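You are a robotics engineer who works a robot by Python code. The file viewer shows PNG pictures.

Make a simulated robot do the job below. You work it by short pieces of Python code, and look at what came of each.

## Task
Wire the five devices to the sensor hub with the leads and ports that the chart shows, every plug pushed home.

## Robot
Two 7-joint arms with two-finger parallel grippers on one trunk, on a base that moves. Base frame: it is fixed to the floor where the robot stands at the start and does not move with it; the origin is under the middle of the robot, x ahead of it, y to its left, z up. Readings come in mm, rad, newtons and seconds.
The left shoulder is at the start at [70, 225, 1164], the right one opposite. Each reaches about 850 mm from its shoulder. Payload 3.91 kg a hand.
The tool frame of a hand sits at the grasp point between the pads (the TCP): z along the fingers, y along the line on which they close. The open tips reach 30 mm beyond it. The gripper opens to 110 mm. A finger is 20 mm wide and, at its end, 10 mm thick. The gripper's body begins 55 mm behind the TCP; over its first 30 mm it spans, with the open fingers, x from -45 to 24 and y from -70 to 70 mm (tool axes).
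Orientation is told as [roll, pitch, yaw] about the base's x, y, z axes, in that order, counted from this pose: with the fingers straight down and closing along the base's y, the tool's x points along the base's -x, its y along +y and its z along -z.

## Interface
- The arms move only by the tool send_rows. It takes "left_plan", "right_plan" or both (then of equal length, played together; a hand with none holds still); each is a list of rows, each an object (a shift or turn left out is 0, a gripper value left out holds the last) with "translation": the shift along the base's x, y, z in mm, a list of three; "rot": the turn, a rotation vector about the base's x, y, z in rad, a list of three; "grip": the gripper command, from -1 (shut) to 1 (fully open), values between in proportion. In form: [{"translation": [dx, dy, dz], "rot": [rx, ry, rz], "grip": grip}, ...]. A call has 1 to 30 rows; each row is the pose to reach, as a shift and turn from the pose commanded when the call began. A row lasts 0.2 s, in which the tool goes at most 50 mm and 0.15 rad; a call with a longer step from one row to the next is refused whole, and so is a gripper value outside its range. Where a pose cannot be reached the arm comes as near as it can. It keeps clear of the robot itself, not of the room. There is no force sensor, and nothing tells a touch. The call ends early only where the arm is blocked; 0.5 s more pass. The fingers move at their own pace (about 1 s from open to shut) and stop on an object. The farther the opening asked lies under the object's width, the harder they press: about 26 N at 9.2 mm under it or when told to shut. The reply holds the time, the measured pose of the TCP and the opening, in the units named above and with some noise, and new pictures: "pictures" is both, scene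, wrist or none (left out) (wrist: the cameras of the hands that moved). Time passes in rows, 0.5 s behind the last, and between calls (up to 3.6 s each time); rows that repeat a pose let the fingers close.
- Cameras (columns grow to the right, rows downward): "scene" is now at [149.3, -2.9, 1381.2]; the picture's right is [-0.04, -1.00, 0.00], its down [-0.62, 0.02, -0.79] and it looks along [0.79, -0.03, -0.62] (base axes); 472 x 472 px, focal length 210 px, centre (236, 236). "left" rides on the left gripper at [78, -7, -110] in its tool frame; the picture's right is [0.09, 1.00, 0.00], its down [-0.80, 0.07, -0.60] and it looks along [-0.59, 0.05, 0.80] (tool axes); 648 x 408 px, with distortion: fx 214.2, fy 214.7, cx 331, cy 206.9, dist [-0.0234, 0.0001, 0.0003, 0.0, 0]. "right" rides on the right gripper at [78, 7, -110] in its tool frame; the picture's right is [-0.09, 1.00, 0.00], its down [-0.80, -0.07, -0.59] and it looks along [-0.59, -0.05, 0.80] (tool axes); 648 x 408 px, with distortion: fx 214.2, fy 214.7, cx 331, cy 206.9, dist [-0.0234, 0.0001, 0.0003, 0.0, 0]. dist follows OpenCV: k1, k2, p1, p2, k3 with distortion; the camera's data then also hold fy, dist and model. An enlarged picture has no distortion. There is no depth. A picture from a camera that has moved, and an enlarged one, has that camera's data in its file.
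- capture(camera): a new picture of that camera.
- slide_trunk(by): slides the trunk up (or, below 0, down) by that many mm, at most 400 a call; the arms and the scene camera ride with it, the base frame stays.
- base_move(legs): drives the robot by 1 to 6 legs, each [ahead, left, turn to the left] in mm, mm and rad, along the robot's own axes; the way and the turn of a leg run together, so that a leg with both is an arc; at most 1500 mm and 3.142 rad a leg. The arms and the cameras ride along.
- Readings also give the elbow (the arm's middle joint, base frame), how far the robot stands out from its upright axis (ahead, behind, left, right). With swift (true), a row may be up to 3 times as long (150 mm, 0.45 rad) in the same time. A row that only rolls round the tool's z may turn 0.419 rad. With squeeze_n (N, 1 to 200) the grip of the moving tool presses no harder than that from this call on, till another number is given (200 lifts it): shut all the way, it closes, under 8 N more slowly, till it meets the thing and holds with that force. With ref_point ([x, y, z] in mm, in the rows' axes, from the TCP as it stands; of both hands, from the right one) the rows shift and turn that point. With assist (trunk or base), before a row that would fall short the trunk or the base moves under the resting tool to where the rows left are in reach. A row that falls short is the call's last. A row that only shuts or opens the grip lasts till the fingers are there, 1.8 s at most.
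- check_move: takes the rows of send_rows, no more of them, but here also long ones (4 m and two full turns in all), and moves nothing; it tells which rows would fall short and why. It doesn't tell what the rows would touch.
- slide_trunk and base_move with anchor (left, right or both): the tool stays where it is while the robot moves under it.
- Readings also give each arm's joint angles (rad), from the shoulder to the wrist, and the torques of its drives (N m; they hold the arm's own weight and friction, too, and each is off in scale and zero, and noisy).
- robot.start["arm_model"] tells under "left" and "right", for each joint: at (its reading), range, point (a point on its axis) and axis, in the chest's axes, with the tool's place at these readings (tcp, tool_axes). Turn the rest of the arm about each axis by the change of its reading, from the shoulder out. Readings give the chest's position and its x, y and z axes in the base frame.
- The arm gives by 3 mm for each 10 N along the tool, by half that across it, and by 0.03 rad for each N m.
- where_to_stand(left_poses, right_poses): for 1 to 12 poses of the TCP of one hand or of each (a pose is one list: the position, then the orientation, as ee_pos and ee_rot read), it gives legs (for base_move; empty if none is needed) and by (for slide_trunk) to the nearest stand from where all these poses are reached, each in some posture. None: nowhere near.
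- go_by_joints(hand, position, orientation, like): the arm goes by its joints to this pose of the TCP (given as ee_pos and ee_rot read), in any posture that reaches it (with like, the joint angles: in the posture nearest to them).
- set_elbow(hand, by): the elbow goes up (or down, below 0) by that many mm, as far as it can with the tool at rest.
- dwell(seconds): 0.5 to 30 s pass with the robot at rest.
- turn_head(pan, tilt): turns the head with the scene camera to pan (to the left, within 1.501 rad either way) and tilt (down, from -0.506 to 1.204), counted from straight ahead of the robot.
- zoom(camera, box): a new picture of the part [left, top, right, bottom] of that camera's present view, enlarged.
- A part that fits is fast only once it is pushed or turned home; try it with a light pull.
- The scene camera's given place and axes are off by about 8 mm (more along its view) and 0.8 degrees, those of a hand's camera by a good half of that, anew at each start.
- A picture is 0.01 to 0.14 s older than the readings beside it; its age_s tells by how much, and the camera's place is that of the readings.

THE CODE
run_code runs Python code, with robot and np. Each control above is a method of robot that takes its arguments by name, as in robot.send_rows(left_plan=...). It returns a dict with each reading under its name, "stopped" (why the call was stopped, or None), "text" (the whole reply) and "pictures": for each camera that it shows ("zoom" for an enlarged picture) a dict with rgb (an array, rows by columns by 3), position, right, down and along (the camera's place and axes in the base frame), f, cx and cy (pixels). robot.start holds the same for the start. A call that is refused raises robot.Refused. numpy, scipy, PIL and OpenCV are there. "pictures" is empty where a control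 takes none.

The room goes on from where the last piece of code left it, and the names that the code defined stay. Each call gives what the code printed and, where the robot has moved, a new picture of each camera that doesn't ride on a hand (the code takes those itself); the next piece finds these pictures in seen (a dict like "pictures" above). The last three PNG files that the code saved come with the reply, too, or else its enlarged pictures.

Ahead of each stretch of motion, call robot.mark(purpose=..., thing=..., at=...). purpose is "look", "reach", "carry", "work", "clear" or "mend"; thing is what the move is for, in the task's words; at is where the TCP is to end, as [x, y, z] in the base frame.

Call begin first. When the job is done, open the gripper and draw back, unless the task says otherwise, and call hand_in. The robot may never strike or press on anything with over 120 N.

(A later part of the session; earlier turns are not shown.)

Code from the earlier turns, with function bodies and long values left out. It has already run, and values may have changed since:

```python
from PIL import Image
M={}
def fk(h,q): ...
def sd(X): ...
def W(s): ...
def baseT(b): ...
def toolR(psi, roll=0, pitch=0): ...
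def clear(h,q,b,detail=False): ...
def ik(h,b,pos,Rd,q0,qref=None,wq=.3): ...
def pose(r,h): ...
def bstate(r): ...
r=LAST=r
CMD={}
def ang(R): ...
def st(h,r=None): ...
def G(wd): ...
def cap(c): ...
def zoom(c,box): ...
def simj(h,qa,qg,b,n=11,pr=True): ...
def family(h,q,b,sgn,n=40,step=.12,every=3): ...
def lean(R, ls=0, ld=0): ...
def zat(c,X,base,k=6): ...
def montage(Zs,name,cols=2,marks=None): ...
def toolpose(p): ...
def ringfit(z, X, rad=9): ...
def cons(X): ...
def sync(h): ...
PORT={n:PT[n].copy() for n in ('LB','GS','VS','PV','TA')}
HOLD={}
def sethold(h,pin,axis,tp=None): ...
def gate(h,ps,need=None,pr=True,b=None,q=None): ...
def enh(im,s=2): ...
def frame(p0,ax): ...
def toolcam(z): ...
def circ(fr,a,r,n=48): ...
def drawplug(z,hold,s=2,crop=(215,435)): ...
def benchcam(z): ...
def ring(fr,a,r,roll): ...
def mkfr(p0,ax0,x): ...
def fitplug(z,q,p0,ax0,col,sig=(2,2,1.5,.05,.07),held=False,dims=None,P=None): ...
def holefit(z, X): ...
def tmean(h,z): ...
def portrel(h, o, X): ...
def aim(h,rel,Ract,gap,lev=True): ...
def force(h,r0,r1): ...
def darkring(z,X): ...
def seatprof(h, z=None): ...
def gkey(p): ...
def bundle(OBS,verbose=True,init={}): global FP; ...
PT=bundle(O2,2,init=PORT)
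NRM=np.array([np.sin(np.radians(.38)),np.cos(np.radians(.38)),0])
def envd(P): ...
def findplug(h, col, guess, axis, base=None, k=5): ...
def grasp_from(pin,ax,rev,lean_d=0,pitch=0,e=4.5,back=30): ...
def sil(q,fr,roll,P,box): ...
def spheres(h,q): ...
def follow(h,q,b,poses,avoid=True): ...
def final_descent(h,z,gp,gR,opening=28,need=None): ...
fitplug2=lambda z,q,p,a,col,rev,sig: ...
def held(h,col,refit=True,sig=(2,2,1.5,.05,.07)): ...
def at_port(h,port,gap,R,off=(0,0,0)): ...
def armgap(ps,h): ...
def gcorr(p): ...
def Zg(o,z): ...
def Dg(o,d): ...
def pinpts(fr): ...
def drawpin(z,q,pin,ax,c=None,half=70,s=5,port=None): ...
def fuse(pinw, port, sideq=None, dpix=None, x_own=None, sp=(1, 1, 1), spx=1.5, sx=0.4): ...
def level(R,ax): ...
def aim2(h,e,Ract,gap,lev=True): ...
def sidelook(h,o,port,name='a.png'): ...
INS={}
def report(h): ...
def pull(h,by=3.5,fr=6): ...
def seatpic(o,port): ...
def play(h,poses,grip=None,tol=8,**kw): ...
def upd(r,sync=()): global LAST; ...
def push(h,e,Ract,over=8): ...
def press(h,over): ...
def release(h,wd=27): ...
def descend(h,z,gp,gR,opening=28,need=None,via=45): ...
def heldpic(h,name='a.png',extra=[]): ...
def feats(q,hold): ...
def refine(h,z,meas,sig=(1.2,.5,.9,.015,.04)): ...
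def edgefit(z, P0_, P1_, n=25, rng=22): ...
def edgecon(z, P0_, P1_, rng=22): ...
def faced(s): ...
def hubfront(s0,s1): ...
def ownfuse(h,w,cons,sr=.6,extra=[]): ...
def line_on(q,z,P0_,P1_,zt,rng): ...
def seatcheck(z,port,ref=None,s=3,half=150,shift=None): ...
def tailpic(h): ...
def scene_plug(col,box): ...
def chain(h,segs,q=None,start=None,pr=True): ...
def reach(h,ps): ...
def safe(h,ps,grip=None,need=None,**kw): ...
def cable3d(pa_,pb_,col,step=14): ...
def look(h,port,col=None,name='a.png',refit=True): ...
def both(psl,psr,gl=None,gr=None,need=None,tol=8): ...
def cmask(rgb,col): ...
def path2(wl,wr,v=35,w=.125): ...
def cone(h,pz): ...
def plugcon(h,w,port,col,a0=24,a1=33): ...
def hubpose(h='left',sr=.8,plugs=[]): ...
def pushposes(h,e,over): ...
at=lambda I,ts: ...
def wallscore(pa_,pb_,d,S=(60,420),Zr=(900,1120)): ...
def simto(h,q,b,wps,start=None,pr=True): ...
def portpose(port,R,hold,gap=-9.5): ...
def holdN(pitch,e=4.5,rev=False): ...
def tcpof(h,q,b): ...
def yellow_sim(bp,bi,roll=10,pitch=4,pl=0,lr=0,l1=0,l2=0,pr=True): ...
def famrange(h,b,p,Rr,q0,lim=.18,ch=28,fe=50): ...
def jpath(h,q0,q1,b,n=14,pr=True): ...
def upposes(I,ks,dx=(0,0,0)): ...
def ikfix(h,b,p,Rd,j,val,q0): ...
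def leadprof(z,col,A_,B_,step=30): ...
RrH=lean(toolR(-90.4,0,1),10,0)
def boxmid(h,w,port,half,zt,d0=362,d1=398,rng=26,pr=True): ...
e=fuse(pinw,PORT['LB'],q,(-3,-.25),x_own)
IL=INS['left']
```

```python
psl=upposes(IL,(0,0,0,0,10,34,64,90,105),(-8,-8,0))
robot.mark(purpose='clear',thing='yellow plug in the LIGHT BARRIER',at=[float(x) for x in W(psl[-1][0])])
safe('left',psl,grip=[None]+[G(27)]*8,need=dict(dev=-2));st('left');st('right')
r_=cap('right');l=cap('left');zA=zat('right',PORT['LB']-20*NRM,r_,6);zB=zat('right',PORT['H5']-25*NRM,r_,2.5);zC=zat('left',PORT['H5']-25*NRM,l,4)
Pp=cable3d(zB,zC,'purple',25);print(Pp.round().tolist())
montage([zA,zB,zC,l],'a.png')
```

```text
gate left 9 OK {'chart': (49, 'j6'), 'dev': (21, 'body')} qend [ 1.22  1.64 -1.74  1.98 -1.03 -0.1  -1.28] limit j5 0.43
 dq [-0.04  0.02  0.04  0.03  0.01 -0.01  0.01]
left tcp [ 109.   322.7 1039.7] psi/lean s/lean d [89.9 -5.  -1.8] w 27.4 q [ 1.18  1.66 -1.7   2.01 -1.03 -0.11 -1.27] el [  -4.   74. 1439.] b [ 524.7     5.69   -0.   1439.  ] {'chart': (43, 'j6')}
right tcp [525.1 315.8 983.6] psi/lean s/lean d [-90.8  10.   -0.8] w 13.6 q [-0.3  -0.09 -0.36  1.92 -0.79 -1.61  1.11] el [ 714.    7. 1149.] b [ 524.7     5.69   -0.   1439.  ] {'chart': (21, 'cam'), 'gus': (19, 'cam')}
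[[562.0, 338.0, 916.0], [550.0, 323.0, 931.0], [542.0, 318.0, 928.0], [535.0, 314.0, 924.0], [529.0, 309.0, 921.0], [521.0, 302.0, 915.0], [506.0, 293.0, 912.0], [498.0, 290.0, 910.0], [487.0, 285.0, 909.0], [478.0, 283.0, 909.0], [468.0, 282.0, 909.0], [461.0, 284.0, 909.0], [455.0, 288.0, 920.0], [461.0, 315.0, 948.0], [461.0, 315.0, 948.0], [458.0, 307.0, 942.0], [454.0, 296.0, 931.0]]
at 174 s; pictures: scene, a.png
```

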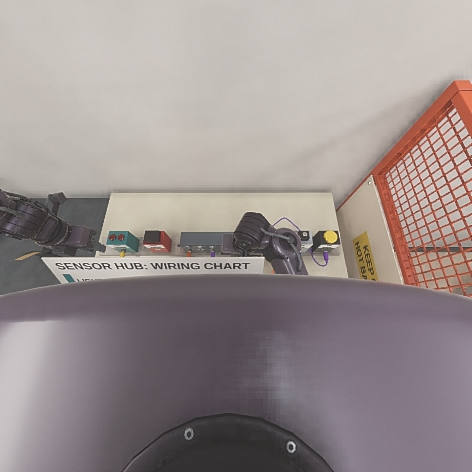

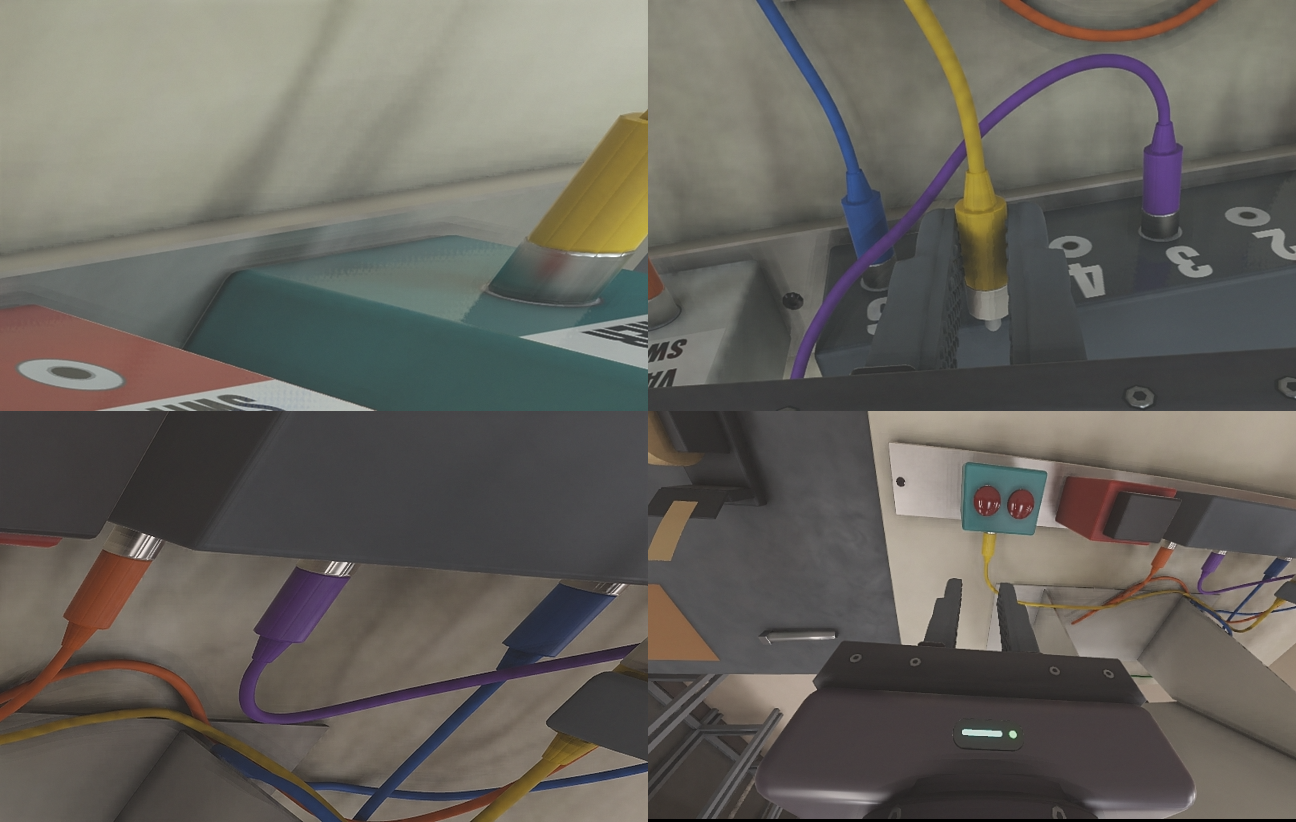

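```python
zr,o=held('right','yellow',True);sync_=toolpose(r_)[0];CMD['right']=((sync_+pose(LAST,'right')[0])/2,CMD['right'][1])
RrH=level(RrH,HOLD['right'][1])@RrH;print(ang(RrH),RrH@HOLD['right'][1]);pR,_=at_port('right',PORT['H5'],3.5,RrH)
ps=[(pR+d_,RrH) for d_ in([-2,-2,45],[-8,-1,32],[-11,0,17],[-11,0,6],[-7,0,1],[-2,0,0],[0,0,0])]
robot.mark(purpose='carry',thing='yellow plug to HUB 5',at=[float(x) for x in W(pR)])
safe('right',ps,need=dict(gus=0));st('right')
e,Ra=look('right','H5','yellow')
```

```text
plug [-29.47  -0.25  24.25] [-1.   -0.    0.01] pitch 0.8 shift [ 0.38 -0.07 -0.79 -0.01 -0.01  0.59] 529 [0.26 0.07 0.44 0.   0.03 0.03]
[-90.29  10.    -0.86] [ 0.01  1.   -0.  ]
gate right 7 OK {'chart': (28, 'cam'), 'gus': (4, 'cam'), 'dev': (26, 'body')} qend [-0.21  0.03 -0.46  1.76 -0.73 -1.43  1.18] limit j2 0.32
 dq [-0.01  0.02 -0.01  0.02  0.01  0.01 -0.01]
right tcp [523.9 318.3 934.1] psi/lean s/lean d [-90.3   9.9  -1. ] w 13.6 q [-0.22  0.05 -0.46  1.78 -0.72 -1.43  1.18] el [ 753.   30. 1142.] b [ 524.7     5.69   -0.   1439.  ] {'chart': (47, 'fa'), 'gus': (17, 'cam'), 'dev': (28, 'body')}
plug [-29.84  -0.32  25.36] [-1.   -0.    0.03] shift [ 0.39 -0.04 -0.7  -0.   -0.01 -0.47] 1624
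hole [328.8 280.4] [ 0.3  0.  -0.3] 50 port-pin [1.05 4.94 0.4 ] axis [ 0.01  1.   -0.01] tool-cmd [-0.2   0.33  0.57]
at 176 s; pictures: scene, a.png
```

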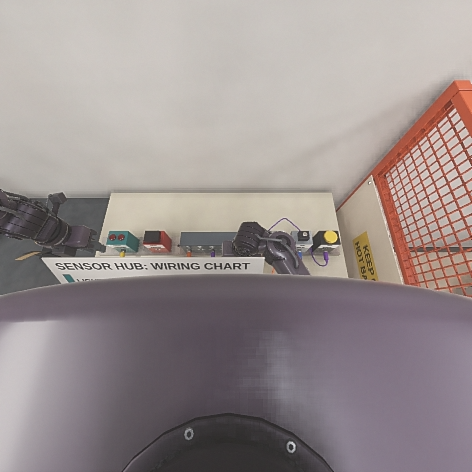

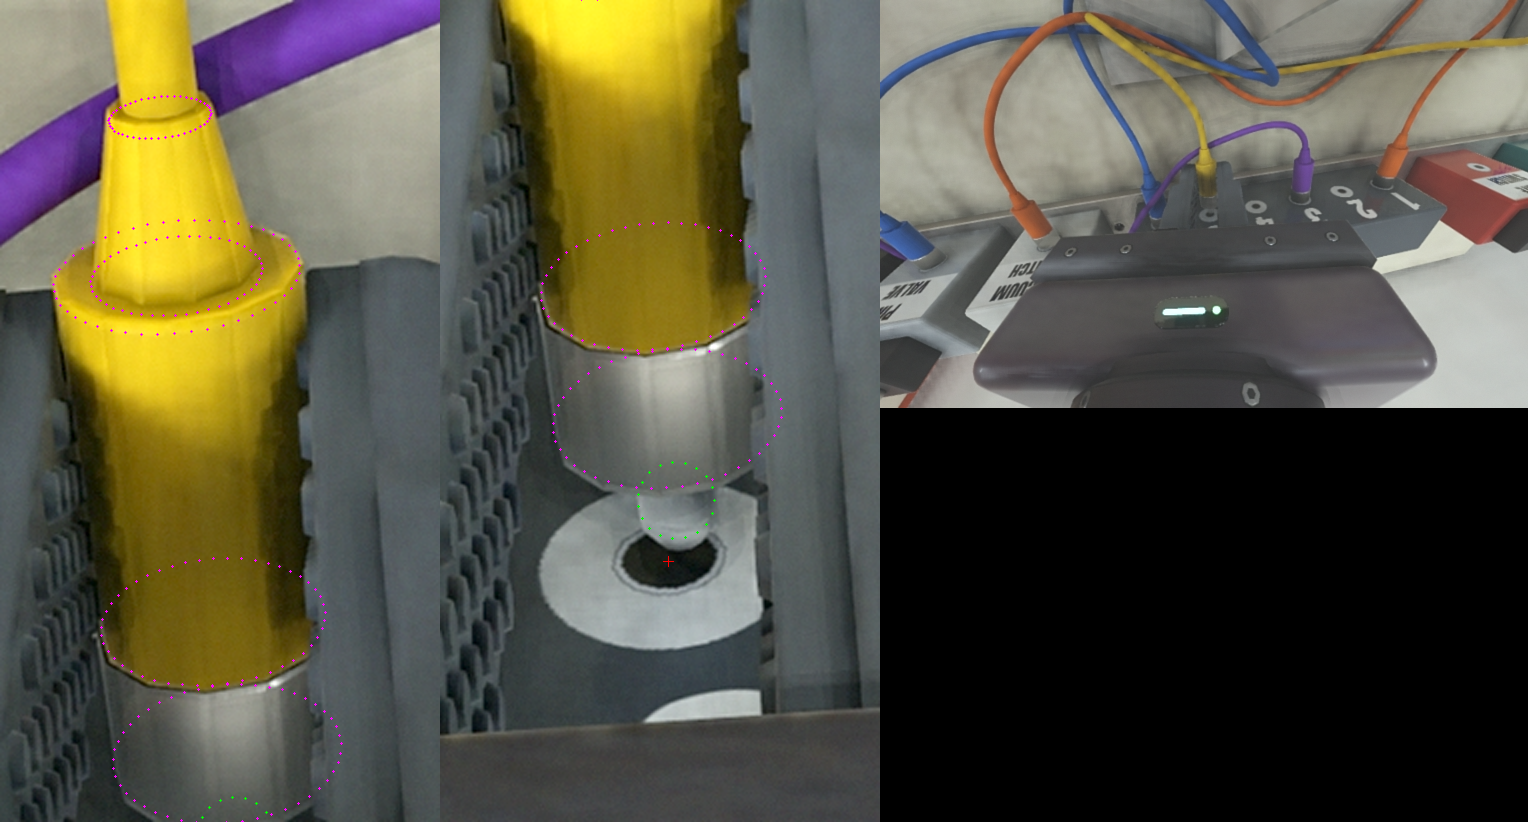

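```python
robot.mark(purpose='work',thing='yellow plug into HUB 5',at=[float(x) for x in W(CMD['right'][0]+12*NRM)])
pp=pushposes('right',e,9);IR=INS['right']
safe('right',at(IR,[-11.3,-9.5,-7,-4.5]),need=dict(dev=-2));report('right')
e2,Ra=look('right','H5','yellow',refit=False)
```

```text
gate right 4 OK {'chart': (47, 'fa'), 'gus': (15, 'cam'), 'dev': (23, 'body')} qend [-0.19  0.02 -0.44  1.74 -0.73 -1.44  1.16] limit j2 0.42
 dq [-0.02  0.01  0.    0.02 -0.01 -0.   -0.01]
force [-1.16  7.44 -2.8 ] pin [520.98 353.94 909.11] cmd-seat -4.4999999999999805 w 13.6
plug [-27.46   0.59  35.66] [-0.95  0.01  0.32] shift [-0.76  0.33 -1.49  0.02 -0.31  0.25] 2351
hole [331.9 258.5] [1.75 0.   2.55] 15 port-pin [0.35 0.42 1.35] axis [ 0.    1.   -0.02] tool-cmd [ 0.31 -1.75  0.1 ]
at 177 s; pictures: scene, a.png
```

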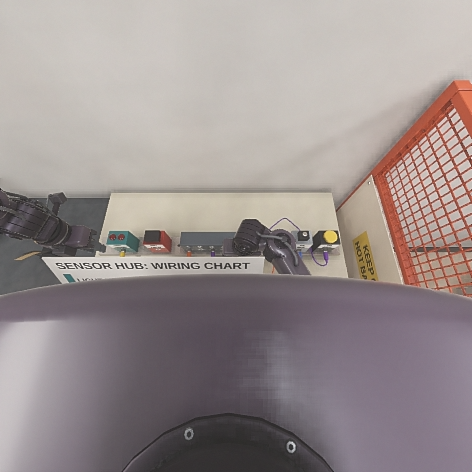

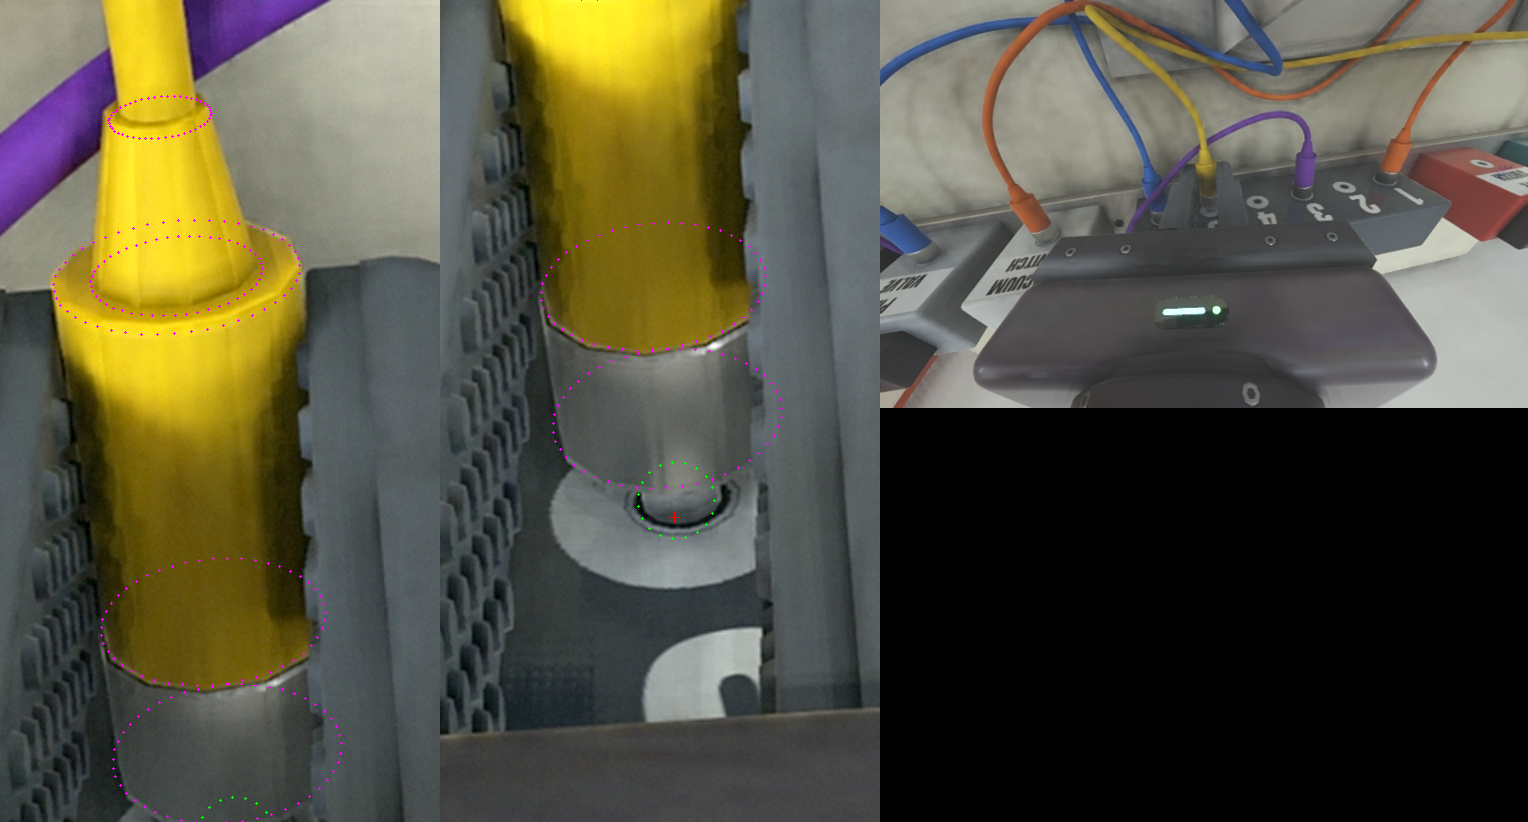

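```python
safe('right',at(IR,[-1.5,2,5,8,9.5]),need=dict(dev=-2),tol=20);report('right')
z=seatprof('right');z1=zoom('right',[275,140,383,208]);w=cap('right')
Image.fromarray(np.hstack([drawplug(z1,HOLD['right']),drawplug(z,HOLD['right']),np.vstack([w['rgb'],np.zeros((822-408,648,3),np.uint8)])])).save('a.png')
```

```text
gate right 5 OK {'chart': (51, 'fa'), 'gus': (18, 'cam'), 'dev': (21, 'body')} qend [-0.16 -0.01 -0.41  1.71 -0.73 -1.45  1.14] limit j2 0.39
 dq [-0.03 -0.    0.01  0.02 -0.01 -0.01 -0.01]
force [-2.   22.86 -7.97] pin [519.53 360.19 909.25] cmd-seat 9.500000000000023 w 13.6
6.4:79 6.6:80 6.8:79 7.0:77 7.2:75 7.4:73 7.6:73 7.8:74 8.0:74 8.2:75 8.4:77 8.6:82 8.8:87 9.0:90 9.2:91 9.4:92 9.6:93 9.8:92 10.0:84 10.2:72 10.4:65 10.6:64 10.8:65 11.0:66 11.2:67 11.4:68 11.6:69 11.8:69 12.0:69 12.2:69 12.4:69 12.6:69 12.8:70
at 178 s; pictures: scene, a.png
```

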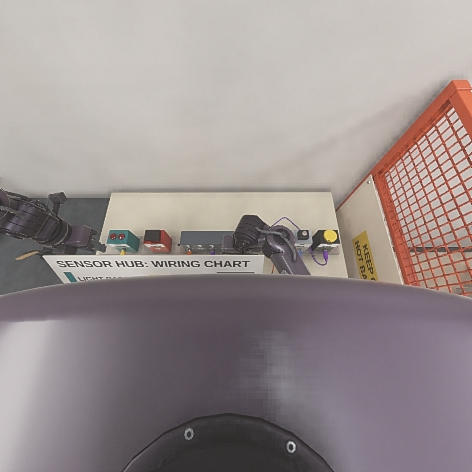

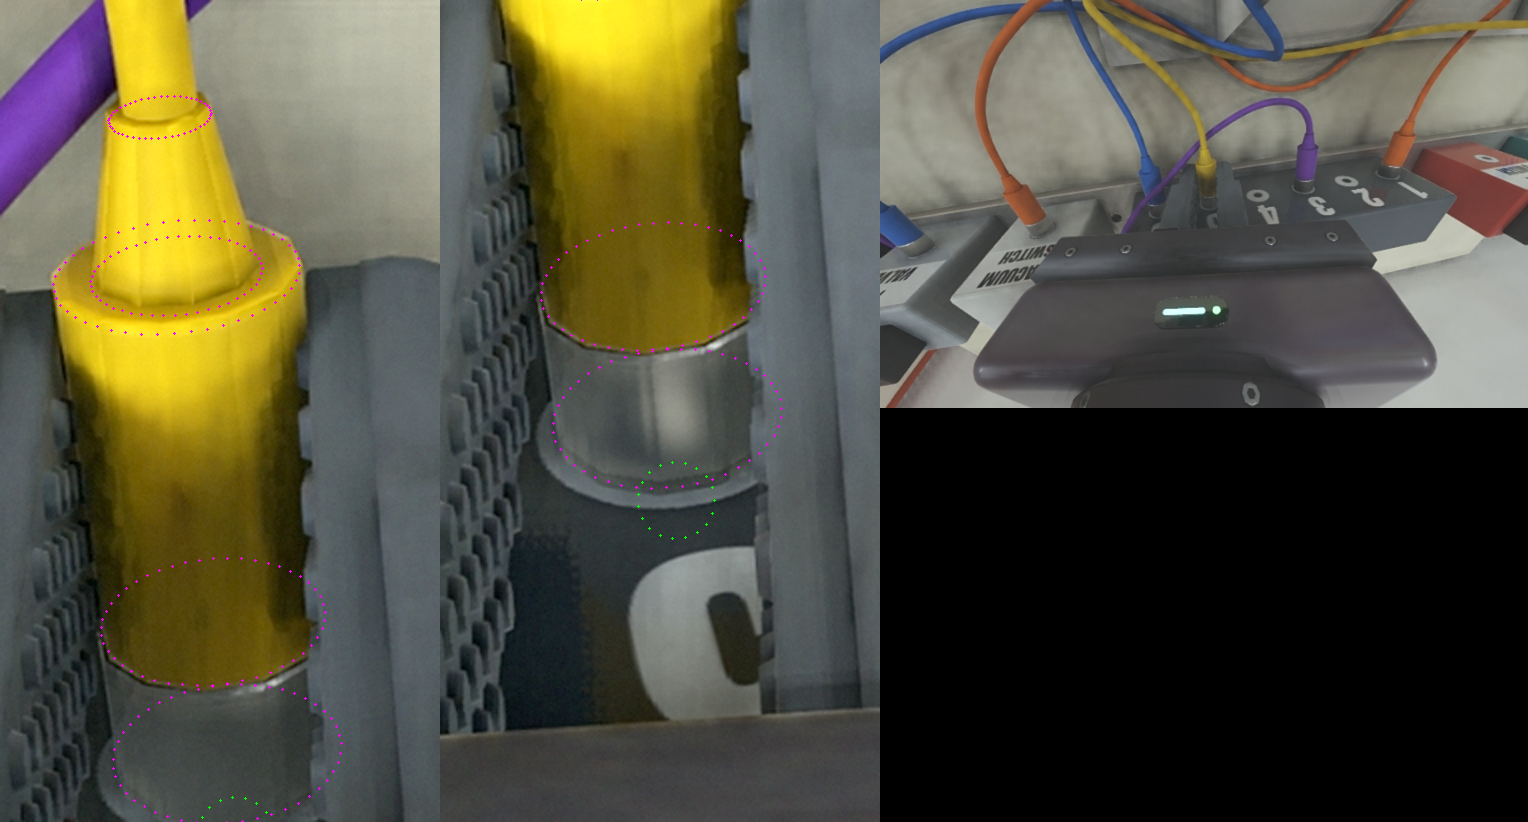

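```python
pull('right',4,7)
z=seatprof('right');z1=zoom('right',[275,140,383,208]);w=cap('right')
Image.fromarray(np.hstack([drawplug(z1,HOLD['right']),drawplug(z,HOLD['right']),np.vstack([w['rgb'],np.zeros((822-408,648,3),np.uint8)])])).save('a.png');st('right');st('left')
```

```text
gate right 4 OK {'chart': (50, 'fa'), 'gus': (17, 'cam'), 'dev': (21, 'body')} qend [-0.19  0.02 -0.44  1.74 -0.73 -1.44  1.16] limit j2 0.40
 dq [-0.02  0.01  0.    0.02 -0.    0.   -0.01]
force [ 0.61 -4.18  1.45] pin [520.67 360.07 910.27] cmd-seat -3.999999999999977 w 13.6
6.4:78 6.6:77 6.8:76 7.0:73 7.2:70 7.4:70 7.6:70 7.8:72 8.0:73 8.2:73 8.4:74 8.6:76 8.8:79 9.0:81 9.2:83 9.4:86 9.6:88 9.8:89 10.0:84 10.2:72 10.4:63 10.6:62 10.8:63 11.0:64 11.2:65 11.4:65 11.6:66 11.8:66 12.0:66 12.2:66 12.4:67 12.6:67 12.8:68
right tcp [523.8 329.6 934.2] psi/lean s/lean d [-90.2  10.1  -1. ] w 13.6 q [-0.21  0.03 -0.44  1.76 -0.73 -1.44  1.15] el [ 750.   33. 1141.] b [ 524.63    6.04   -0.   1437.8 ] {'chart': (51, 'fa'), 'gus': (20, 'cam'), 'dev': (25, 'body')}
left tcp [ 108.9  323.9 1040.7] psi/lean s/lean d [90.  -5.  -1.7] w 27.4 q [ 1.18  1.66 -1.7   2.02 -1.03 -0.11 -1.26] el [  -4.   78. 1438.] b [ 524.63    6.04   -0.   1437.8 ] {'chart': (42, 'j6')}
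at 179 s; pictures: scene, a.png
```

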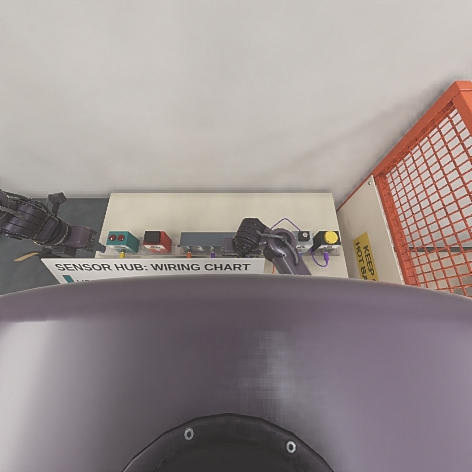

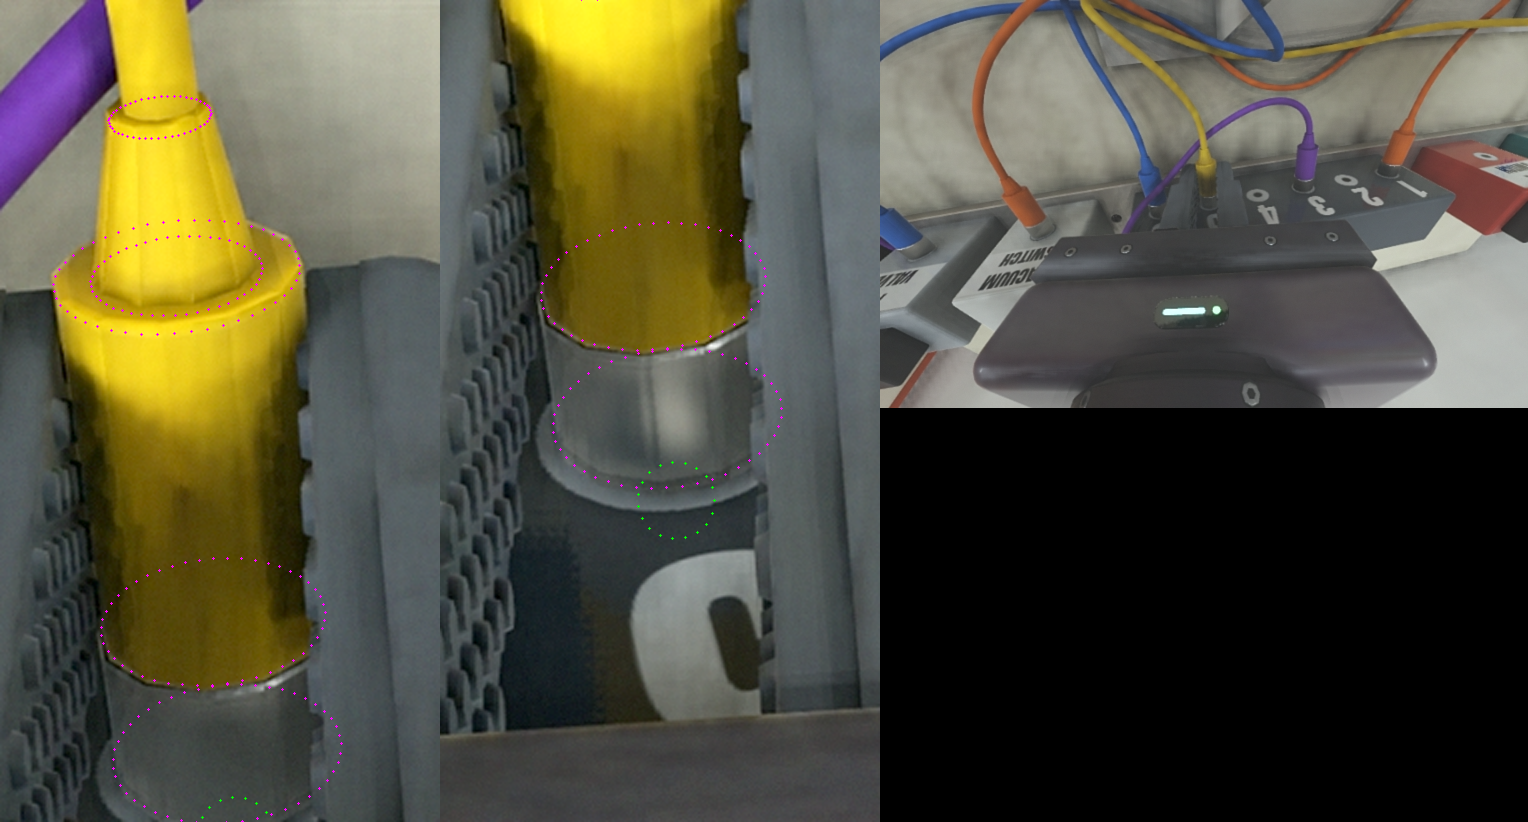

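```python
print('start was at',sd([0,0,0]),PT['gL'],PT['gR'])
b0=bstate(LAST);qL=np.array(LAST['left_joint angles']);qR=np.array(LAST['right_joint angles'])
# way out
qR1,_,_=simto('right',qR,b0,[([532,331,985],RrH),([600,338,1005],lean(toolR(-90,0,3),10,0)),([700,340,1040],lean(toolR(-80,0,8),8,0)),([770,345,1050],lean(toolR(-70,0,10),8,0))])
qR1b,_,_=simto('right',qR,b0,[([532,331,985],RrH),([600,338,1005],lean(toolR(-90,0,3),10,0)),([720,345,1040],lean(toolR(-70,0,8),12,0))])
qL1,_,_=simto('left',qL,b0,[([60,340,1050],lean(toolR(130),-6,0))])
for bs in (380,430):
    bg=np.array([bs,-330,0,1438.])
    for pr_ in (6,):
        Rg=toolR(0,0,pr_);qg,e,c=ik('right',bg,[806,40,985],Rg,np.array([1.3,1.2,-1.9,1.6,-1.0,-.1,-.2]),qref=np.array([1.3,1.2,-1.9,1.6,-1.0,-.1,-.2]),wq=3)
        R,t=baseT(bg);print(bs,'qg',qg,'e%.1f'%e,(R@fk('right',qg)[0][3]+t).round());simj('right',qR1b,qg,bg,9)
```

```text
start was at [-449.76 -259.11    0.  ] [128.44  40.57 867.91] [832.32  43.37 867.91]
right 11 NO err 0.0 q [-0.21 -0.59  0.57  2.26 -0.53 -1.77 -0.55] el [ 592.   39. 1185.] lim j2 -0.19 {'chart': (36, 'cam'), 'gus': (22, 'cam')}
right 10 NO err 0.0 q [-0.27 -0.62  0.47  2.22 -0.64 -1.76 -0.36] el [ 583.   26. 1193.] lim j2 -0.22 {'chart': (35, 'cam'), 'gus': (22, 'cam')}
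left 8 OK err 0.0 q [ 1.23  1.61 -1.67  1.8  -1.12  0.02 -0.7 ] el [  -0.   83. 1434.] lim j5 0.34 {}
380 qg [ 1.26  1.37 -1.87  1.66 -0.95 -0.01  0.27] e0.1 [ 895. -188. 1409.]
0.0 [ 574.   10. 1040.] [-72.  15.  -7.] el [ 438. -309. 1193.] {}
0.1 [ 524.  146. 1134.] [-49.  13. -30.] el [ 499. -263. 1157.] {'chart': (50, 'body'), 'gus': (32, 'body')}
0.2 [ 438.  204. 1216.] [-17.  19. -44.] el [ 566. -207. 1145.] {'chart': (52, 'body'), 'gus': (69, 'cam')}
0.4 [ 359.  204. 1236.] [ 10.  28. -44.] el [ 635. -153. 1159.] {'chart': (67, 'body'), 'gus': (67, 'cam')}
0.5 [ 332.  184. 1189.] [ 26.  32. -37.] el [ 703. -112. 1196.] {'chart': (47, 'body'), 'gus': (42, 'cam')}
0.6 [ 383.  170. 1106.] [ 32.  28. -28.] el [ 767.  -92. 1250.] {'chart': (12, 'body'), 'gus': (-7, 'cam')}
0.8 [ 506.  157. 1032.] [ 29.  18. -19.] el [ 823.  -97. 1310.] {'chart': (-8, 'body'), 'gus': (-5, 'body')}
0.9 [664. 120. 994.] [ 18.   9. -10.] el [ 867. -131. 1367.] {'chart': (50, 'body')}
1.0 [806.  40. 985.] [0. 6. 0.] el [ 895. -188. 1409.] {'fence': (57, 'cam')}
430 qg [ 1.53  1.28 -2.21  1.78 -0.87 -0.04  0.45] e0.2 [ 938. -160. 1423.]
0.0 [ 624.   10. 1040.] [-72.  15.  -7.] el [ 488. -309. 1193.] {}
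0.1 [ 557.  157. 1160.] [-48.  15. -33.] el [ 545. -253. 1159.] {'chart': (61, 'body'), 'gus': (57, 'body')}
0.2 [ 450.  202. 1266.] [-11.  23. -47.] el [ 608. -187. 1151.] {}
0.4 [ 354.  180. 1292.] [ 18.  34. -44.] el [ 673. -126. 1170.] {}
0.5 [ 319.  147. 1233.] [ 33.  39. -35.] el [ 738.  -79. 1214.] {}
0.6 [ 373.  136. 1133.] [ 38.  33. -27.] el [ 801.  -57. 1272.] {'chart': (54, 'cam'), 'gus': (12, 'cam')}
0.8 [ 504.  135. 1047.] [ 33.  20. -19.] el [ 858.  -64. 1335.] {'chart': (4, 'body'), 'gus': (-2, 'body')}
0.9 [ 668.  111. 1002.] [ 20.   9. -10.] el [ 905. -100. 1390.] {'chart': (59, 'body'), 'fence': (60, 'el')}
1.0 [806.  40. 985.] [0. 6. 0.] el [ 938. -160. 1423.] {'fence': (57, 'cam')}
at 179 s; pictures: none, as the robot has not moved
```

```python
qa,_,_=simto('right',qR,b0,[([532,331,985],RrH)])
Rout=lean(toolR(-75,0,12),4,0);pout=np.array([740,345,1045.])
for j5 in(.1,.4):
    qo,e=ikfix('right',b0,pout,Rout,4,j5,[-.35,.25,-.45,2.2,j5,-1.55,.1]);R,t=baseT(b0);print(qo,'e%.1f'%e,(R@fk('right',qo)[0][3]+t).round());simj('right',qa,qo,b0,7)
for bs,bd in((380,-330),(330,-330),(380,-400)):
    bg=np.array([bs,bd,0,1438.]);print('base',bg)
    qp,_,_=simto('right',qo,bg,[([750,20,1010],toolR(-30,0,6)),([806,30,985],toolR(0,0,6))])
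    family('right',qp,bg,1,36,.12,3)
```

```text
right 2 OK err 0.0 q [-0.26 -0.14 -0.31  1.88 -0.8  -1.63  1.07] el [ 703.   16. 1147.] lim j2 0.26 {'chart': (34, 'fa'), 'gus': (24, 'cam')}
[-0.47 -0.2   0.07  2.29  0.1  -1.63 -0.53] e0.0 [ 690.  -40. 1167.]
0.0 [532. 331. 985.] [-90.  10.  -1.] el [ 703.   16. 1147.] {'chart': (34, 'fa'), 'gus': (29, 'cam'), 'dev': (68, 'body')}
0.2 [559. 345. 995.] [-88.  11.  -2.] el [ 701.    7. 1149.] {'chart': (43, 'cam'), 'gus': (63, 'cam'), 'dev': (59, 'body')}
0.3 [ 591.  355. 1005.] [-86.  11.  -4.] el [ 699.   -3. 1152.] {'chart': (54, 'cam'), 'dev': (64, 'body')}
0.5 [ 626.  360. 1014.] [-84.  11.  -6.] el [ 697.  -12. 1155.] {'chart': (72, 'fa'), 'dev': (72, 'body')}
0.7 [ 663.  360. 1024.] [-81.  10.  -8.] el [ 694.  -22. 1159.] {'dev': (75, 'body')}
0.8 [ 702.  355. 1034.] [-79.   9. -10.] el [ 692.  -31. 1163.] {}
1.0 [ 740.  345. 1045.] [-76.   7. -12.] el [ 690.  -40. 1167.] {}
[-0.46 -0.1  -0.03  2.29  0.4  -1.64 -0.69] e0.0 [ 719.  -39. 1162.]
0.0 [532. 331. 985.] [-90.  10.  -1.] el [ 703.   16. 1147.] {'chart': (34, 'fa'), 'gus': (29, 'cam'), 'dev': (68, 'body')}
0.2 [561. 345. 993.] [-88.  10.  -2.] el [ 705.    7. 1149.] {'chart': (44, 'cam'), 'gus': (63, 'cam'), 'dev': (57, 'body')}
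0.3 [ 594.  354. 1002.] [-86.  10.  -4.] el [ 708.   -2. 1151.] {'chart': (56, 'cam'), 'dev': (62, 'body')}
0.5 [ 630.  360. 1011.] [-84.  10.  -6.] el [ 711.  -12. 1153.] {'chart': (71, 'fa'), 'dev': (70, 'body')}
0.7 [ 667.  360. 1022.] [-81.   9.  -7.] el [ 713.  -21. 1155.] {'dev': (74, 'body')}
0.8 [ 704.  355. 1033.] [-79.   8.  -9.] el [ 716.  -30. 1158.] {}
1.0 [ 740.  345. 1045.] [-76.   7. -12.] el [ 719.  -39. 1162.] {}
base [ 380. -330.    0. 1438.]
right 13 OK err 0.0 q [ 0.02 -0.1   0.73  1.77 -0.06 -1.79 -2.24] el [ 588. -239. 1139.] lim j2 0.18 {'fence': (57, 'cam')}
[ 0.04 -0.11  0.76  1.77 -0.15 -1.79 -2.18] el [ 585. -235. 1140.]  {'fence': (57, 'cam')}
[ 0.09 -0.15  0.86  1.76 -0.44 -1.81 -1.99] el [ 576. -220. 1142.]  {'fence': (57, 'cam')}
[ 0.16 -0.17  0.97  1.73 -0.72 -1.83 -1.81] el [ 571. -201. 1146.]  {'fence': (57, 'cam')}
[ 0.24 -0.18  1.08  1.69 -1.   -1.87 -1.64] el [ 568. -179. 1152.]  {'fence': (57, 'cam')}
[ 0.35 -0.19  1.21  1.63 -1.26 -1.94 -1.48] el [ 567. -152. 1161.]  {'fence': (57, 'cam')}
[ 0.47 -0.2   1.36  1.58 -1.5  -2.05 -1.36] el [ 566. -121. 1175.] LIM {'fence': (57, 'cam')}
[ 0.62 -0.2   1.54  1.52 -1.71 -2.2  -1.29] el [ 567.  -86. 1197.] LIM {'fence': (57, 'cam')}
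[ 0.78 -0.18  1.75  1.47 -1.88 -2.37 -1.28] el [ 571.  -53. 1224.] LIM {'fence': (57, 'cam')}
[ 0.93 -0.14  1.96  1.42 -2.03 -2.56 -1.31] el [ 583.  -25. 1254.] LIM {'fence': (57, 'cam')}
[ 1.07 -0.06  2.17  1.37 -2.17 -2.74 -1.37] el [ 603.   -3. 1285.] LIM {'fence': (57, 'cam')}
[ 1.19  0.03  2.38  1.33 -2.31 -2.93 -1.46] el [ 630.   12. 1314.] LIM {'fence': (57, 'cam')}
[ 1.28  0.15  2.58  1.28 -2.46 -3.1  -1.57] el [ 662.   17. 1339.] LIM {'fence': (57, 'cam')}
base [ 330. -330.    0. 1438.]
right 13 OK err 0.0 q [ 0.1  -0.02  0.83  1.66 -0.09 -1.79 -2.31] el [ 565. -216. 1141.] lim j2 0.17 {'fence': (57, 'cam')}
[ 0.12 -0.03  0.86  1.65 -0.18 -1.8  -2.24] el [ 562. -212. 1142.]  {'fence': (57, 'cam')}
[ 0.17 -0.05  0.96  1.64 -0.46 -1.81 -2.05] el [ 557. -199. 1144.]  {'fence': (57, 'cam')}
[ 0.23 -0.06  1.05  1.6  -0.75 -1.83 -1.86] el [ 556. -182. 1148.]  {'fence': (57, 'cam')}
[ 0.3  -0.05  1.15  1.56 -1.02 -1.87 -1.68] el [ 557. -162. 1154.]  {'fence': (57, 'cam')}
[ 0.39 -0.05  1.27  1.49 -1.28 -1.94 -1.51] el [ 560. -139. 1164.]  {'fence': (57, 'cam')}
[ 0.51 -0.04  1.4   1.42 -1.53 -2.06 -1.37] el [ 563. -111. 1178.] LIM {'fence': (57, 'cam')}
[ 0.65 -0.03  1.58  1.36 -1.73 -2.23 -1.3 ] el [ 565.  -79. 1199.] LIM {'fence': (57, 'cam')}
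[ 0.79 -0.01  1.78  1.3  -1.89 -2.42 -1.29] el [ 571.  -50. 1225.] LIM {'fence': (57, 'cam')}
[ 0.93  0.03  1.98  1.24 -2.03 -2.63 -1.32] el [ 583.  -25. 1254.] LIM {'fence': (57, 'cam')}
[ 1.06  0.1   2.19  1.19 -2.16 -2.84 -1.39] el [ 602.   -8. 1283.] LIM {'fence': (57, 'cam')}
[ 1.16  0.19  2.4   1.14 -2.29 -3.04 -1.47] el [ 626.    1. 1309.] LIM {'fence': (57, 'cam')}
[ 1.24  0.3   2.6   1.08 -2.43 -3.23 -1.59] el [ 654.    2. 1331.] LIM {'fence': (57, 'cam')}
base [ 380. -400.    0. 1438.]
right 13 OK err 0.0 q [ 0.18 -0.    0.66  1.56 -0.16 -1.77 -2.06] el [ 616. -261. 1146.] lim j6 0.22 {'fence': (57, 'cam')}
[ 0.19 -0.01  0.69  1.55 -0.25 -1.77 -1.99] el [ 614. -258. 1147.]  {'fence': (57, 'cam')}
[ 0.23 -0.03  0.77  1.53 -0.53 -1.78 -1.79] el [ 611. -248. 1150.]  {'fence': (57, 'cam')}
[ 0.28 -0.03  0.86  1.49 -0.81 -1.8  -1.59] el [ 610. -234. 1154.]  {'fence': (57, 'cam')}
[ 0.35 -0.03  0.95  1.43 -1.08 -1.84 -1.4 ] el [ 611. -217. 1160.]  {'fence': (57, 'cam')}
[ 0.42 -0.03  1.05  1.36 -1.34 -1.91 -1.21] el [ 613. -197. 1169.]  {'fence': (57, 'cam')}
[ 0.53 -0.04  1.18  1.28 -1.58 -2.02 -1.06] el [ 612. -173. 1183.] LIM {'fence': (57, 'cam')}
[ 0.65 -0.05  1.36  1.2  -1.77 -2.2  -0.99] el [ 608. -145. 1202.] LIM {'fence': (57, 'cam')}
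[ 0.78 -0.06  1.58  1.14 -1.91 -2.41 -0.99] el [ 606. -119. 1225.] LIM {'fence': (57, 'cam')}
[ 0.91 -0.05  1.8   1.08 -2.02 -2.62 -1.03] el [ 610.  -97. 1250.] LIM {'fence': (57, 'cam')}
[ 1.02 -0.01  2.02  1.03 -2.13 -2.84 -1.09] el [ 620.  -79. 1275.] LIM {'fence': (57, 'cam')}
[ 1.12  0.05  2.24  0.97 -2.24 -3.05 -1.17] el [ 636.  -67. 1298.] LIM {'fence': (57, 'cam')}
[ 1.2   0.13  2.46  0.91 -2.36 -3.25 -1.27] el [ 658.  -61. 1316.] LIM {'fence': (57, 'cam')}
at 179 s; pictures: none, as the robot has not moved
```

```python
HN=holdN(0,5)
for bb in ([524.7,6,0,1440],[560,30,0,1440],[590,30,0,1440],[590,-20,0,1440],[560,10,.2,1440],[560,10,-.2,1440]):
  bb=np.array(bb,float);R_,t_=baseT(bb)
  for roll in(14,20,26):
    Rr=lean(toolR(-90.4,0,0),roll,0);p,_=portpose('H2',Rr,HN,4);best=[]
    for j3 in np.arange(-.6,-1.75,-.1):
        q,e=ikfix('right',bb,p+[8,0,38],Rr,2,j3,[.2,0.1,j3,1.5,-1.,-1.1,1.8])
        cl=clear('right',q,bb,True);lim=np.minimum(q-M['right']['rng'][:,0],M['right']['rng'][:,1]-q).min()
        if e<.1 and lim>.2 and cl['chart'][0]>22: best.append((q,(R_@fk('right',q)[0][3]+t_).round(),cl['chart']))
    print(bb[:3],roll,len(best),*(best[0] if best else ()),'..',*(best[-1][:2] if best else ()))
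```

```text
[524.7   6.    0. ] 14 3 [ 0.74  0.13 -1.4   1.53 -1.24 -0.73  2.67] [ 768.  281. 1222.] (34, 'cam') .. [ 0.91  0.12 -1.6   1.55 -1.14 -0.58  2.8 ] [ 767.  313. 1258.]
[524.7   6.    0. ] 20 11 [ 0.11 -0.   -0.7   1.58 -1.19 -1.21  1.92] [ 736.  123. 1144.] (31, 'fa') .. [ 0.98  0.21 -1.7   1.63 -0.95 -0.49  2.76] [ 793.  321. 1272.]
[524.7   6.    0. ] 26 12 [-0.01 -0.   -0.6   1.63 -1.08 -1.15  1.7 ] [ 737.   91. 1140.] (31, 'fa') .. [ 0.94  0.3  -1.7   1.68 -0.81 -0.46  2.65] [ 819.  310. 1267.]
[560.  30.   0.] 14 4 [ 0.1  -0.12 -0.8   1.51 -1.09 -1.39  1.91] [ 736.  144. 1147.] (28, 'fa') .. [ 0.78  0.02 -1.5   1.48 -1.21 -0.72  2.77] [ 771.  313. 1229.]
[560.  30.   0.] 20 9 [ 0.08 -0.04 -0.8   1.57 -1.02 -1.25  1.85] [ 758.  138. 1143.] (36, 'cam') .. [ 0.85  0.11 -1.6   1.57 -1.02 -0.62  2.73] [ 799.  324. 1242.]
[560.  30.   0.] 26 11 [-0.05 -0.04 -0.7   1.63 -0.87 -1.2   1.57] [ 760.   99. 1141.] (36, 'fa') .. [ 0.9   0.19 -1.7   1.64 -0.82 -0.53  2.69] [ 823.  332. 1254.]
[590.  30.   0.] 14 7 [ 0.21 -0.16 -0.9   1.4  -1.09 -1.32  2.02] [ 753.  173. 1156.] (34, 'cam') .. [ 0.78 -0.08 -1.5   1.37 -1.19 -0.72  2.75] [ 771.  311. 1232.]
[590.  30.   0.] 20 9 [-0.01 -0.13 -0.8   1.54 -0.65 -1.33  1.46] [ 761.  111. 1145.] (23, 'fa') .. [ 0.85  0.01 -1.6   1.47 -1.02 -0.61  2.74] [ 799.  324. 1242.]
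[590.  30.   0.] 26 10 [ 0.03 -0.06 -0.8   1.55 -0.82 -1.17  1.63] [ 782.  123. 1143.] (38, 'cam') .. [ 0.9   0.09 -1.7   1.55 -0.83 -0.52  2.71] [ 823.  334. 1253.]
[590. -20.   0.] 14 8 [ 0.39 -0.18 -0.9   1.23 -1.17 -1.19  2.1 ] [ 747.  173. 1175.] (34, 'fa') .. [ 0.95 -0.11 -1.6   1.25 -1.12 -0.51  2.75] [ 763.  291. 1269.]
[590. -20.   0.] 20 10 [ 0.26 -0.14 -0.8   1.34 -1.02 -1.18  1.85] [ 759.  138. 1159.] (35, 'fa') .. [ 1.01 -0.02 -1.7   1.36 -0.96 -0.41  2.76] [ 789.  302. 1280.]
[590. -20.   0.] 26 11 [ 0.13 -0.13 -0.7   1.41 -0.9  -1.15  1.62] [ 763.  104. 1150.] (38, 'fa') .. [ 0.98  0.07 -1.7   1.43 -0.83 -0.39  2.68] [ 816.  298. 1271.]
[560.   10.    0.2] 14 2 [ 0.03 -0.05 -0.6   1.61 -1.11 -1.41  1.92] [ 735.  144. 1142.] (28, 'fa') .. [ 0.67  0.21 -1.3   1.58 -1.25 -0.81  2.77] [ 772.  318. 1212.]
[560.   10.    0.2] 20 10 [-0.    0.02 -0.6   1.68 -1.02 -1.27  1.84] [ 758.  138. 1140.] (36, 'cam') .. [ 0.81  0.32 -1.5   1.68 -1.   -0.65  2.77] [ 799.  345. 1240.]
[560.   10.    0.2] 26 12 [-0.03  0.09 -0.6   1.72 -0.96 -1.12  1.8 ] [ 781.  134. 1140.] (38, 'cam') .. [ 0.93  0.4  -1.7   1.75 -0.75 -0.53  2.77] [ 817.  365. 1270.]
[560.   10.   -0.2] 14 5 [ 0.52 -0.2  -1.2   1.24 -1.26 -1.    2.29] [ 749.  196. 1192.] (34, 'cam') .. [ 0.86 -0.19 -1.6   1.26 -1.17 -0.59  2.64] [ 763.  265. 1252.]
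[560.   10.   -0.2] 20 9 [ 0.2  -0.18 -0.9   1.36 -1.05 -1.21  1.78] [ 741.  116. 1156.] (25, 'fa') .. [ 0.93 -0.11 -1.7   1.37 -1.01 -0.46  2.65] [ 790.  276. 1263.]
[560.   10.   -0.2] 26 10 [ 0.08 -0.16 -0.8   1.42 -0.94 -1.17  1.56] [ 741.   83. 1149.] (27, 'fa') .. [ 0.91 -0.02 -1.7   1.44 -0.89 -0.43  2.56] [ 816.  269. 1256.]
at 179 s; pictures: none, as the robot has not moved
```

```python
def green_sim(bs=545,bd=-330,bi=20,LL=-35,LR=-60,ls=0,ahead=470,zt=1318,pr=True):
    bg=np.array([bs,bd,0,1438.]);bf=np.array([bs,bi,0,1438.]);R,t=baseT(bg)
    Rout=lean(toolR(-110,0,0),0,-12);pout=np.array([745,345,1045.]);qo,e=ikfix('right',b0,pout,Rout,4,.5,[-.35,.25,-.45,2.2,.5,-1.55,.5])
    print('out',qo,e.round(1),(baseT(b0)[0]@fk('right',qo)[0][3]+baseT(b0)[1]).round());jpath('right',qa,qo,b0)
    q1,_,_=simto('left',qL,b0,[([55,335,1050],lean(toolR(140,0,0),-6,0))])
    for h,q in(('left',q1),('right',qo)):
        mn={}
        for u in np.linspace(0,1,20):
            for k,v in clear(h,q,b0+(bg-b0)*u,True).items():
                if k not in mn or v[0]<mn[k][0]: mn[k]=v
        print('drive out',h,{k:v for k,v in mn.items() if v[0]<80})
    gl_=lean(toolR(180,0,3),0,-4);gr_=toolR(180)
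    q1,_,_=simto('left',q1,bg,[([150,12,980],gl_),([156.5,23,893],gl_)])
    q2,_,_=simto('right',qo,bg,[([802,35,980],lean(gr_,4,-4)),([802,43,893],gr_)])
    d1=bd+ahead
    q1,_,_=simto('left',q1,bg,[([156,15,945],gl_),([125,30,1090],lean(toolR(180,0,3),0,LL*.45)),([88,d1-50,1270],lean(toolR(180,0,3),0,LL*.9)),([85,d1,zt],lean(toolR(180,0,3),0,LL))])
    q2,_,_=simto('right',q2,bg,[([795,35,945],lean(gr_,0,-5)),([762,45,1090],lean(gr_,ls*.5,LR*.5)),([725,d1-50,1270],lean(gr_,ls,LR*.9)),([722,d1,zt],lean(gr_,ls,LR))])
    for h,q in(('left',q1),('right',q2)):
        mn={}
        for u in np.linspace(0,1,20):
            for k,v in clear(h,q,bg+(bf-bg)*u,True).items():
                if k not in mn or v[0]<mn[k][0]: mn[k]=v
        print('drive in',h,{k:v for k,v in mn.items() if v[0]<80})
    q1,_,_=simto('left',q1,bf,[([86,420,1170],lean(toolR(180,0,3),0,LL*.45)),([88,325,1055],lean(toolR(180,0,3),-2,0)),([110,312,1035],lean(toolR(160,0,3),-3,2))])
    q2,_,_=simto('right',q2,bf,[([723,455,1170],lean(gr_,ls*.5+2,LR*.55)),([724,378,1055],lean(gr_,5,-13)),([708,350,1040],lean(toolR(196),6,-12)),([640,338,1018],lean(toolR(243),7,-8))])
    Rl=toolR(89.6,0,3);pL,_=portpose('GS',Rl,holdN(3,4.8,True),4)
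    q1,_,_=simto('left',q1,bf,[([170,318,1000],toolR(115,0,4)),(pL+[-8,-2,45],Rl),(pL,Rl),(pL+NRM*24,Rl)])
    Rr=lean(toolR(-90.4,0,0),20,0);p,_=portpose('H2',Rr,HN,4)
    for j3 in(-.7,-.8,-.9):
        qh,e=ikfix('right',bf,p+[10,0,42],Rr,2,j3,[.2,0.1,j3,1.5,-1.,-1.1,1.8]);print(qh,(baseT(bf)[0]@fk('right',qh)[0][3]+baseT(bf)[1]).round());jpath('right',q2,qh,bf,19)
        simto('right',qh,bf,[(p,Rr),(p+NRM*23,Rr)])
    return q1,q2,bf
o=green_sim()
```

```text
out [-0.45  0.18 -0.19  2.29  0.5  -1.62  0.11] 0.0 [ 799.  -37. 1163.]
jpath {'chart': (34, 'fa'), 'gus': (29, 'cam')} [[532.0, 331.0, 985.0], [582.0, 344.0, 990.0], [633.0, 351.0, 1000.0], [683.0, 352.0, 1016.0], [730.0, 348.0, 1037.0]]
left 9 OK err 0.0 q [ 1.23  1.63 -1.68  1.8  -1.12  0.02 -0.54] el [  -1.   78. 1436.] lim j5 0.35 {}
drive out left {'chart': (43, 'body')}
drive out right {}
left 11 NO err 0.0 q [ 0.98  1.22 -1.86  1.61 -0.65 -0.19  0.3 ] el [  45. -164. 1367.] lim j5 0.37 {'chart': (13, 'body')}
right 15 OK err 0.0 q [-0.16 -0.11  0.03  1.63  0.83 -1.43  0.7 ] el [ 738. -287. 1141.] lim j4 0.23 {}
left 16 NO err 0.0 q [ 1.51  1.69 -1.19  1.94 -1.27  0.02  0.26] el [  20. -279. 1447.] lim j5 0.20 {'chart': (14, 'body')}
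right 16 NO err 0.0 q [ 0.36  0.74 -0.74  2.51  0.96 -1.53  1.6 ] el [ 963. -165. 1229.] lim j4 -0.11 {'fence': (-66, 'el')}
drive in left {}
drive in right {'fence': (-33, 'el')}
left 14 OK err 0.0 q [ 1.1   1.65 -1.63  1.93 -1.09 -0.04 -0.1 ] el [  20.   86. 1439.] lim j5 0.20 {}
right 20 NO err 0.0 q [-0.27  0.27 -0.68  2.16  0.88 -1.61  0.31] el [ 837.   27. 1152.] lim j4 0.01 {'chart': (31, 'j5'), 'fence': (-30, 'el')}
left 14 OK err 0.0 q [ 0.99  1.13 -1.74  1.84 -0.99 -0.37 -0.96] el [  58.  211. 1356.] lim j5 0.38 {'chart': (28, 'fa'), 'dev': (8, 'body')}
[ 0.04 -0.06 -0.7   1.6  -1.1  -1.29  1.82] [ 740.  117. 1141.]
jpath {'chart': (20, 'j5'), 'gus': (19, 'cam')} [[640.0, 338.0, 1018.0], [605.0, 362.0, 1009.0], [564.0, 376.0, 1000.0], [520.0, 380.0, 992.0], [477.0, 370.0, 985.0], [442.0, 349.0, 979.0], [418.0, 318.0, 975.0]]
right 4 OK err 0.0 q [ 0.17 -0.02 -0.82  1.42 -0.91 -1.12  1.73] el [ 751.  153. 1145.] lim j2 0.37 {'chart': (33, 'fa'), 'gus': (21, 'cam'), 'dev': (9, 'body')}
[ 0.15 -0.   -0.8   1.58 -1.2  -1.19  2.04] [ 756.  150. 1144.]
jpath {'chart': (19, 'j5'), 'gus': (19, 'cam')} [[640.0, 338.0, 1018.0], [602.0, 368.0, 1011.0], [555.0, 386.0, 1005.0], [506.0, 390.0, 999.0], [462.0, 378.0, 992.0], [431.0, 352.0, 983.0], [418.0, 318.0, 975.0]]
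right 4 OK err 0.0 q [ 0.25  0.02 -0.91  1.41 -0.97 -1.05  1.89] el [ 761.  177. 1151.] lim j5 0.34 {'chart': (39, 'cam'), 'gus': (21, 'cam'), 'dev': (9, 'body')}
[ 0.25  0.05 -0.9   1.57 -1.23 -1.1   2.17] [ 769.  177. 1151.]
jpath {'chart': (17, 'j5'), 'gus': (19, 'cam')} [[640.0, 338.0, 1018.0], [598.0, 373.0, 1014.0], [546.0, 394.0, 1011.0], [494.0, 397.0, 1007.0], [449.0, 382.0, 999.0], [421.0, 353.0, 988.0], [418.0, 318.0, 975.0]]
right 4 OK err 0.0 q [ 0.32  0.05 -0.99  1.4  -1.   -0.98  2.  ] el [ 769.  196. 1157.] lim j5 0.31 {'chart': (39, 'cam'), 'gus': (21, 'cam'), 'dev': (9, 'body')}
at 179 s; pictures: none, as the robot has not moved
```

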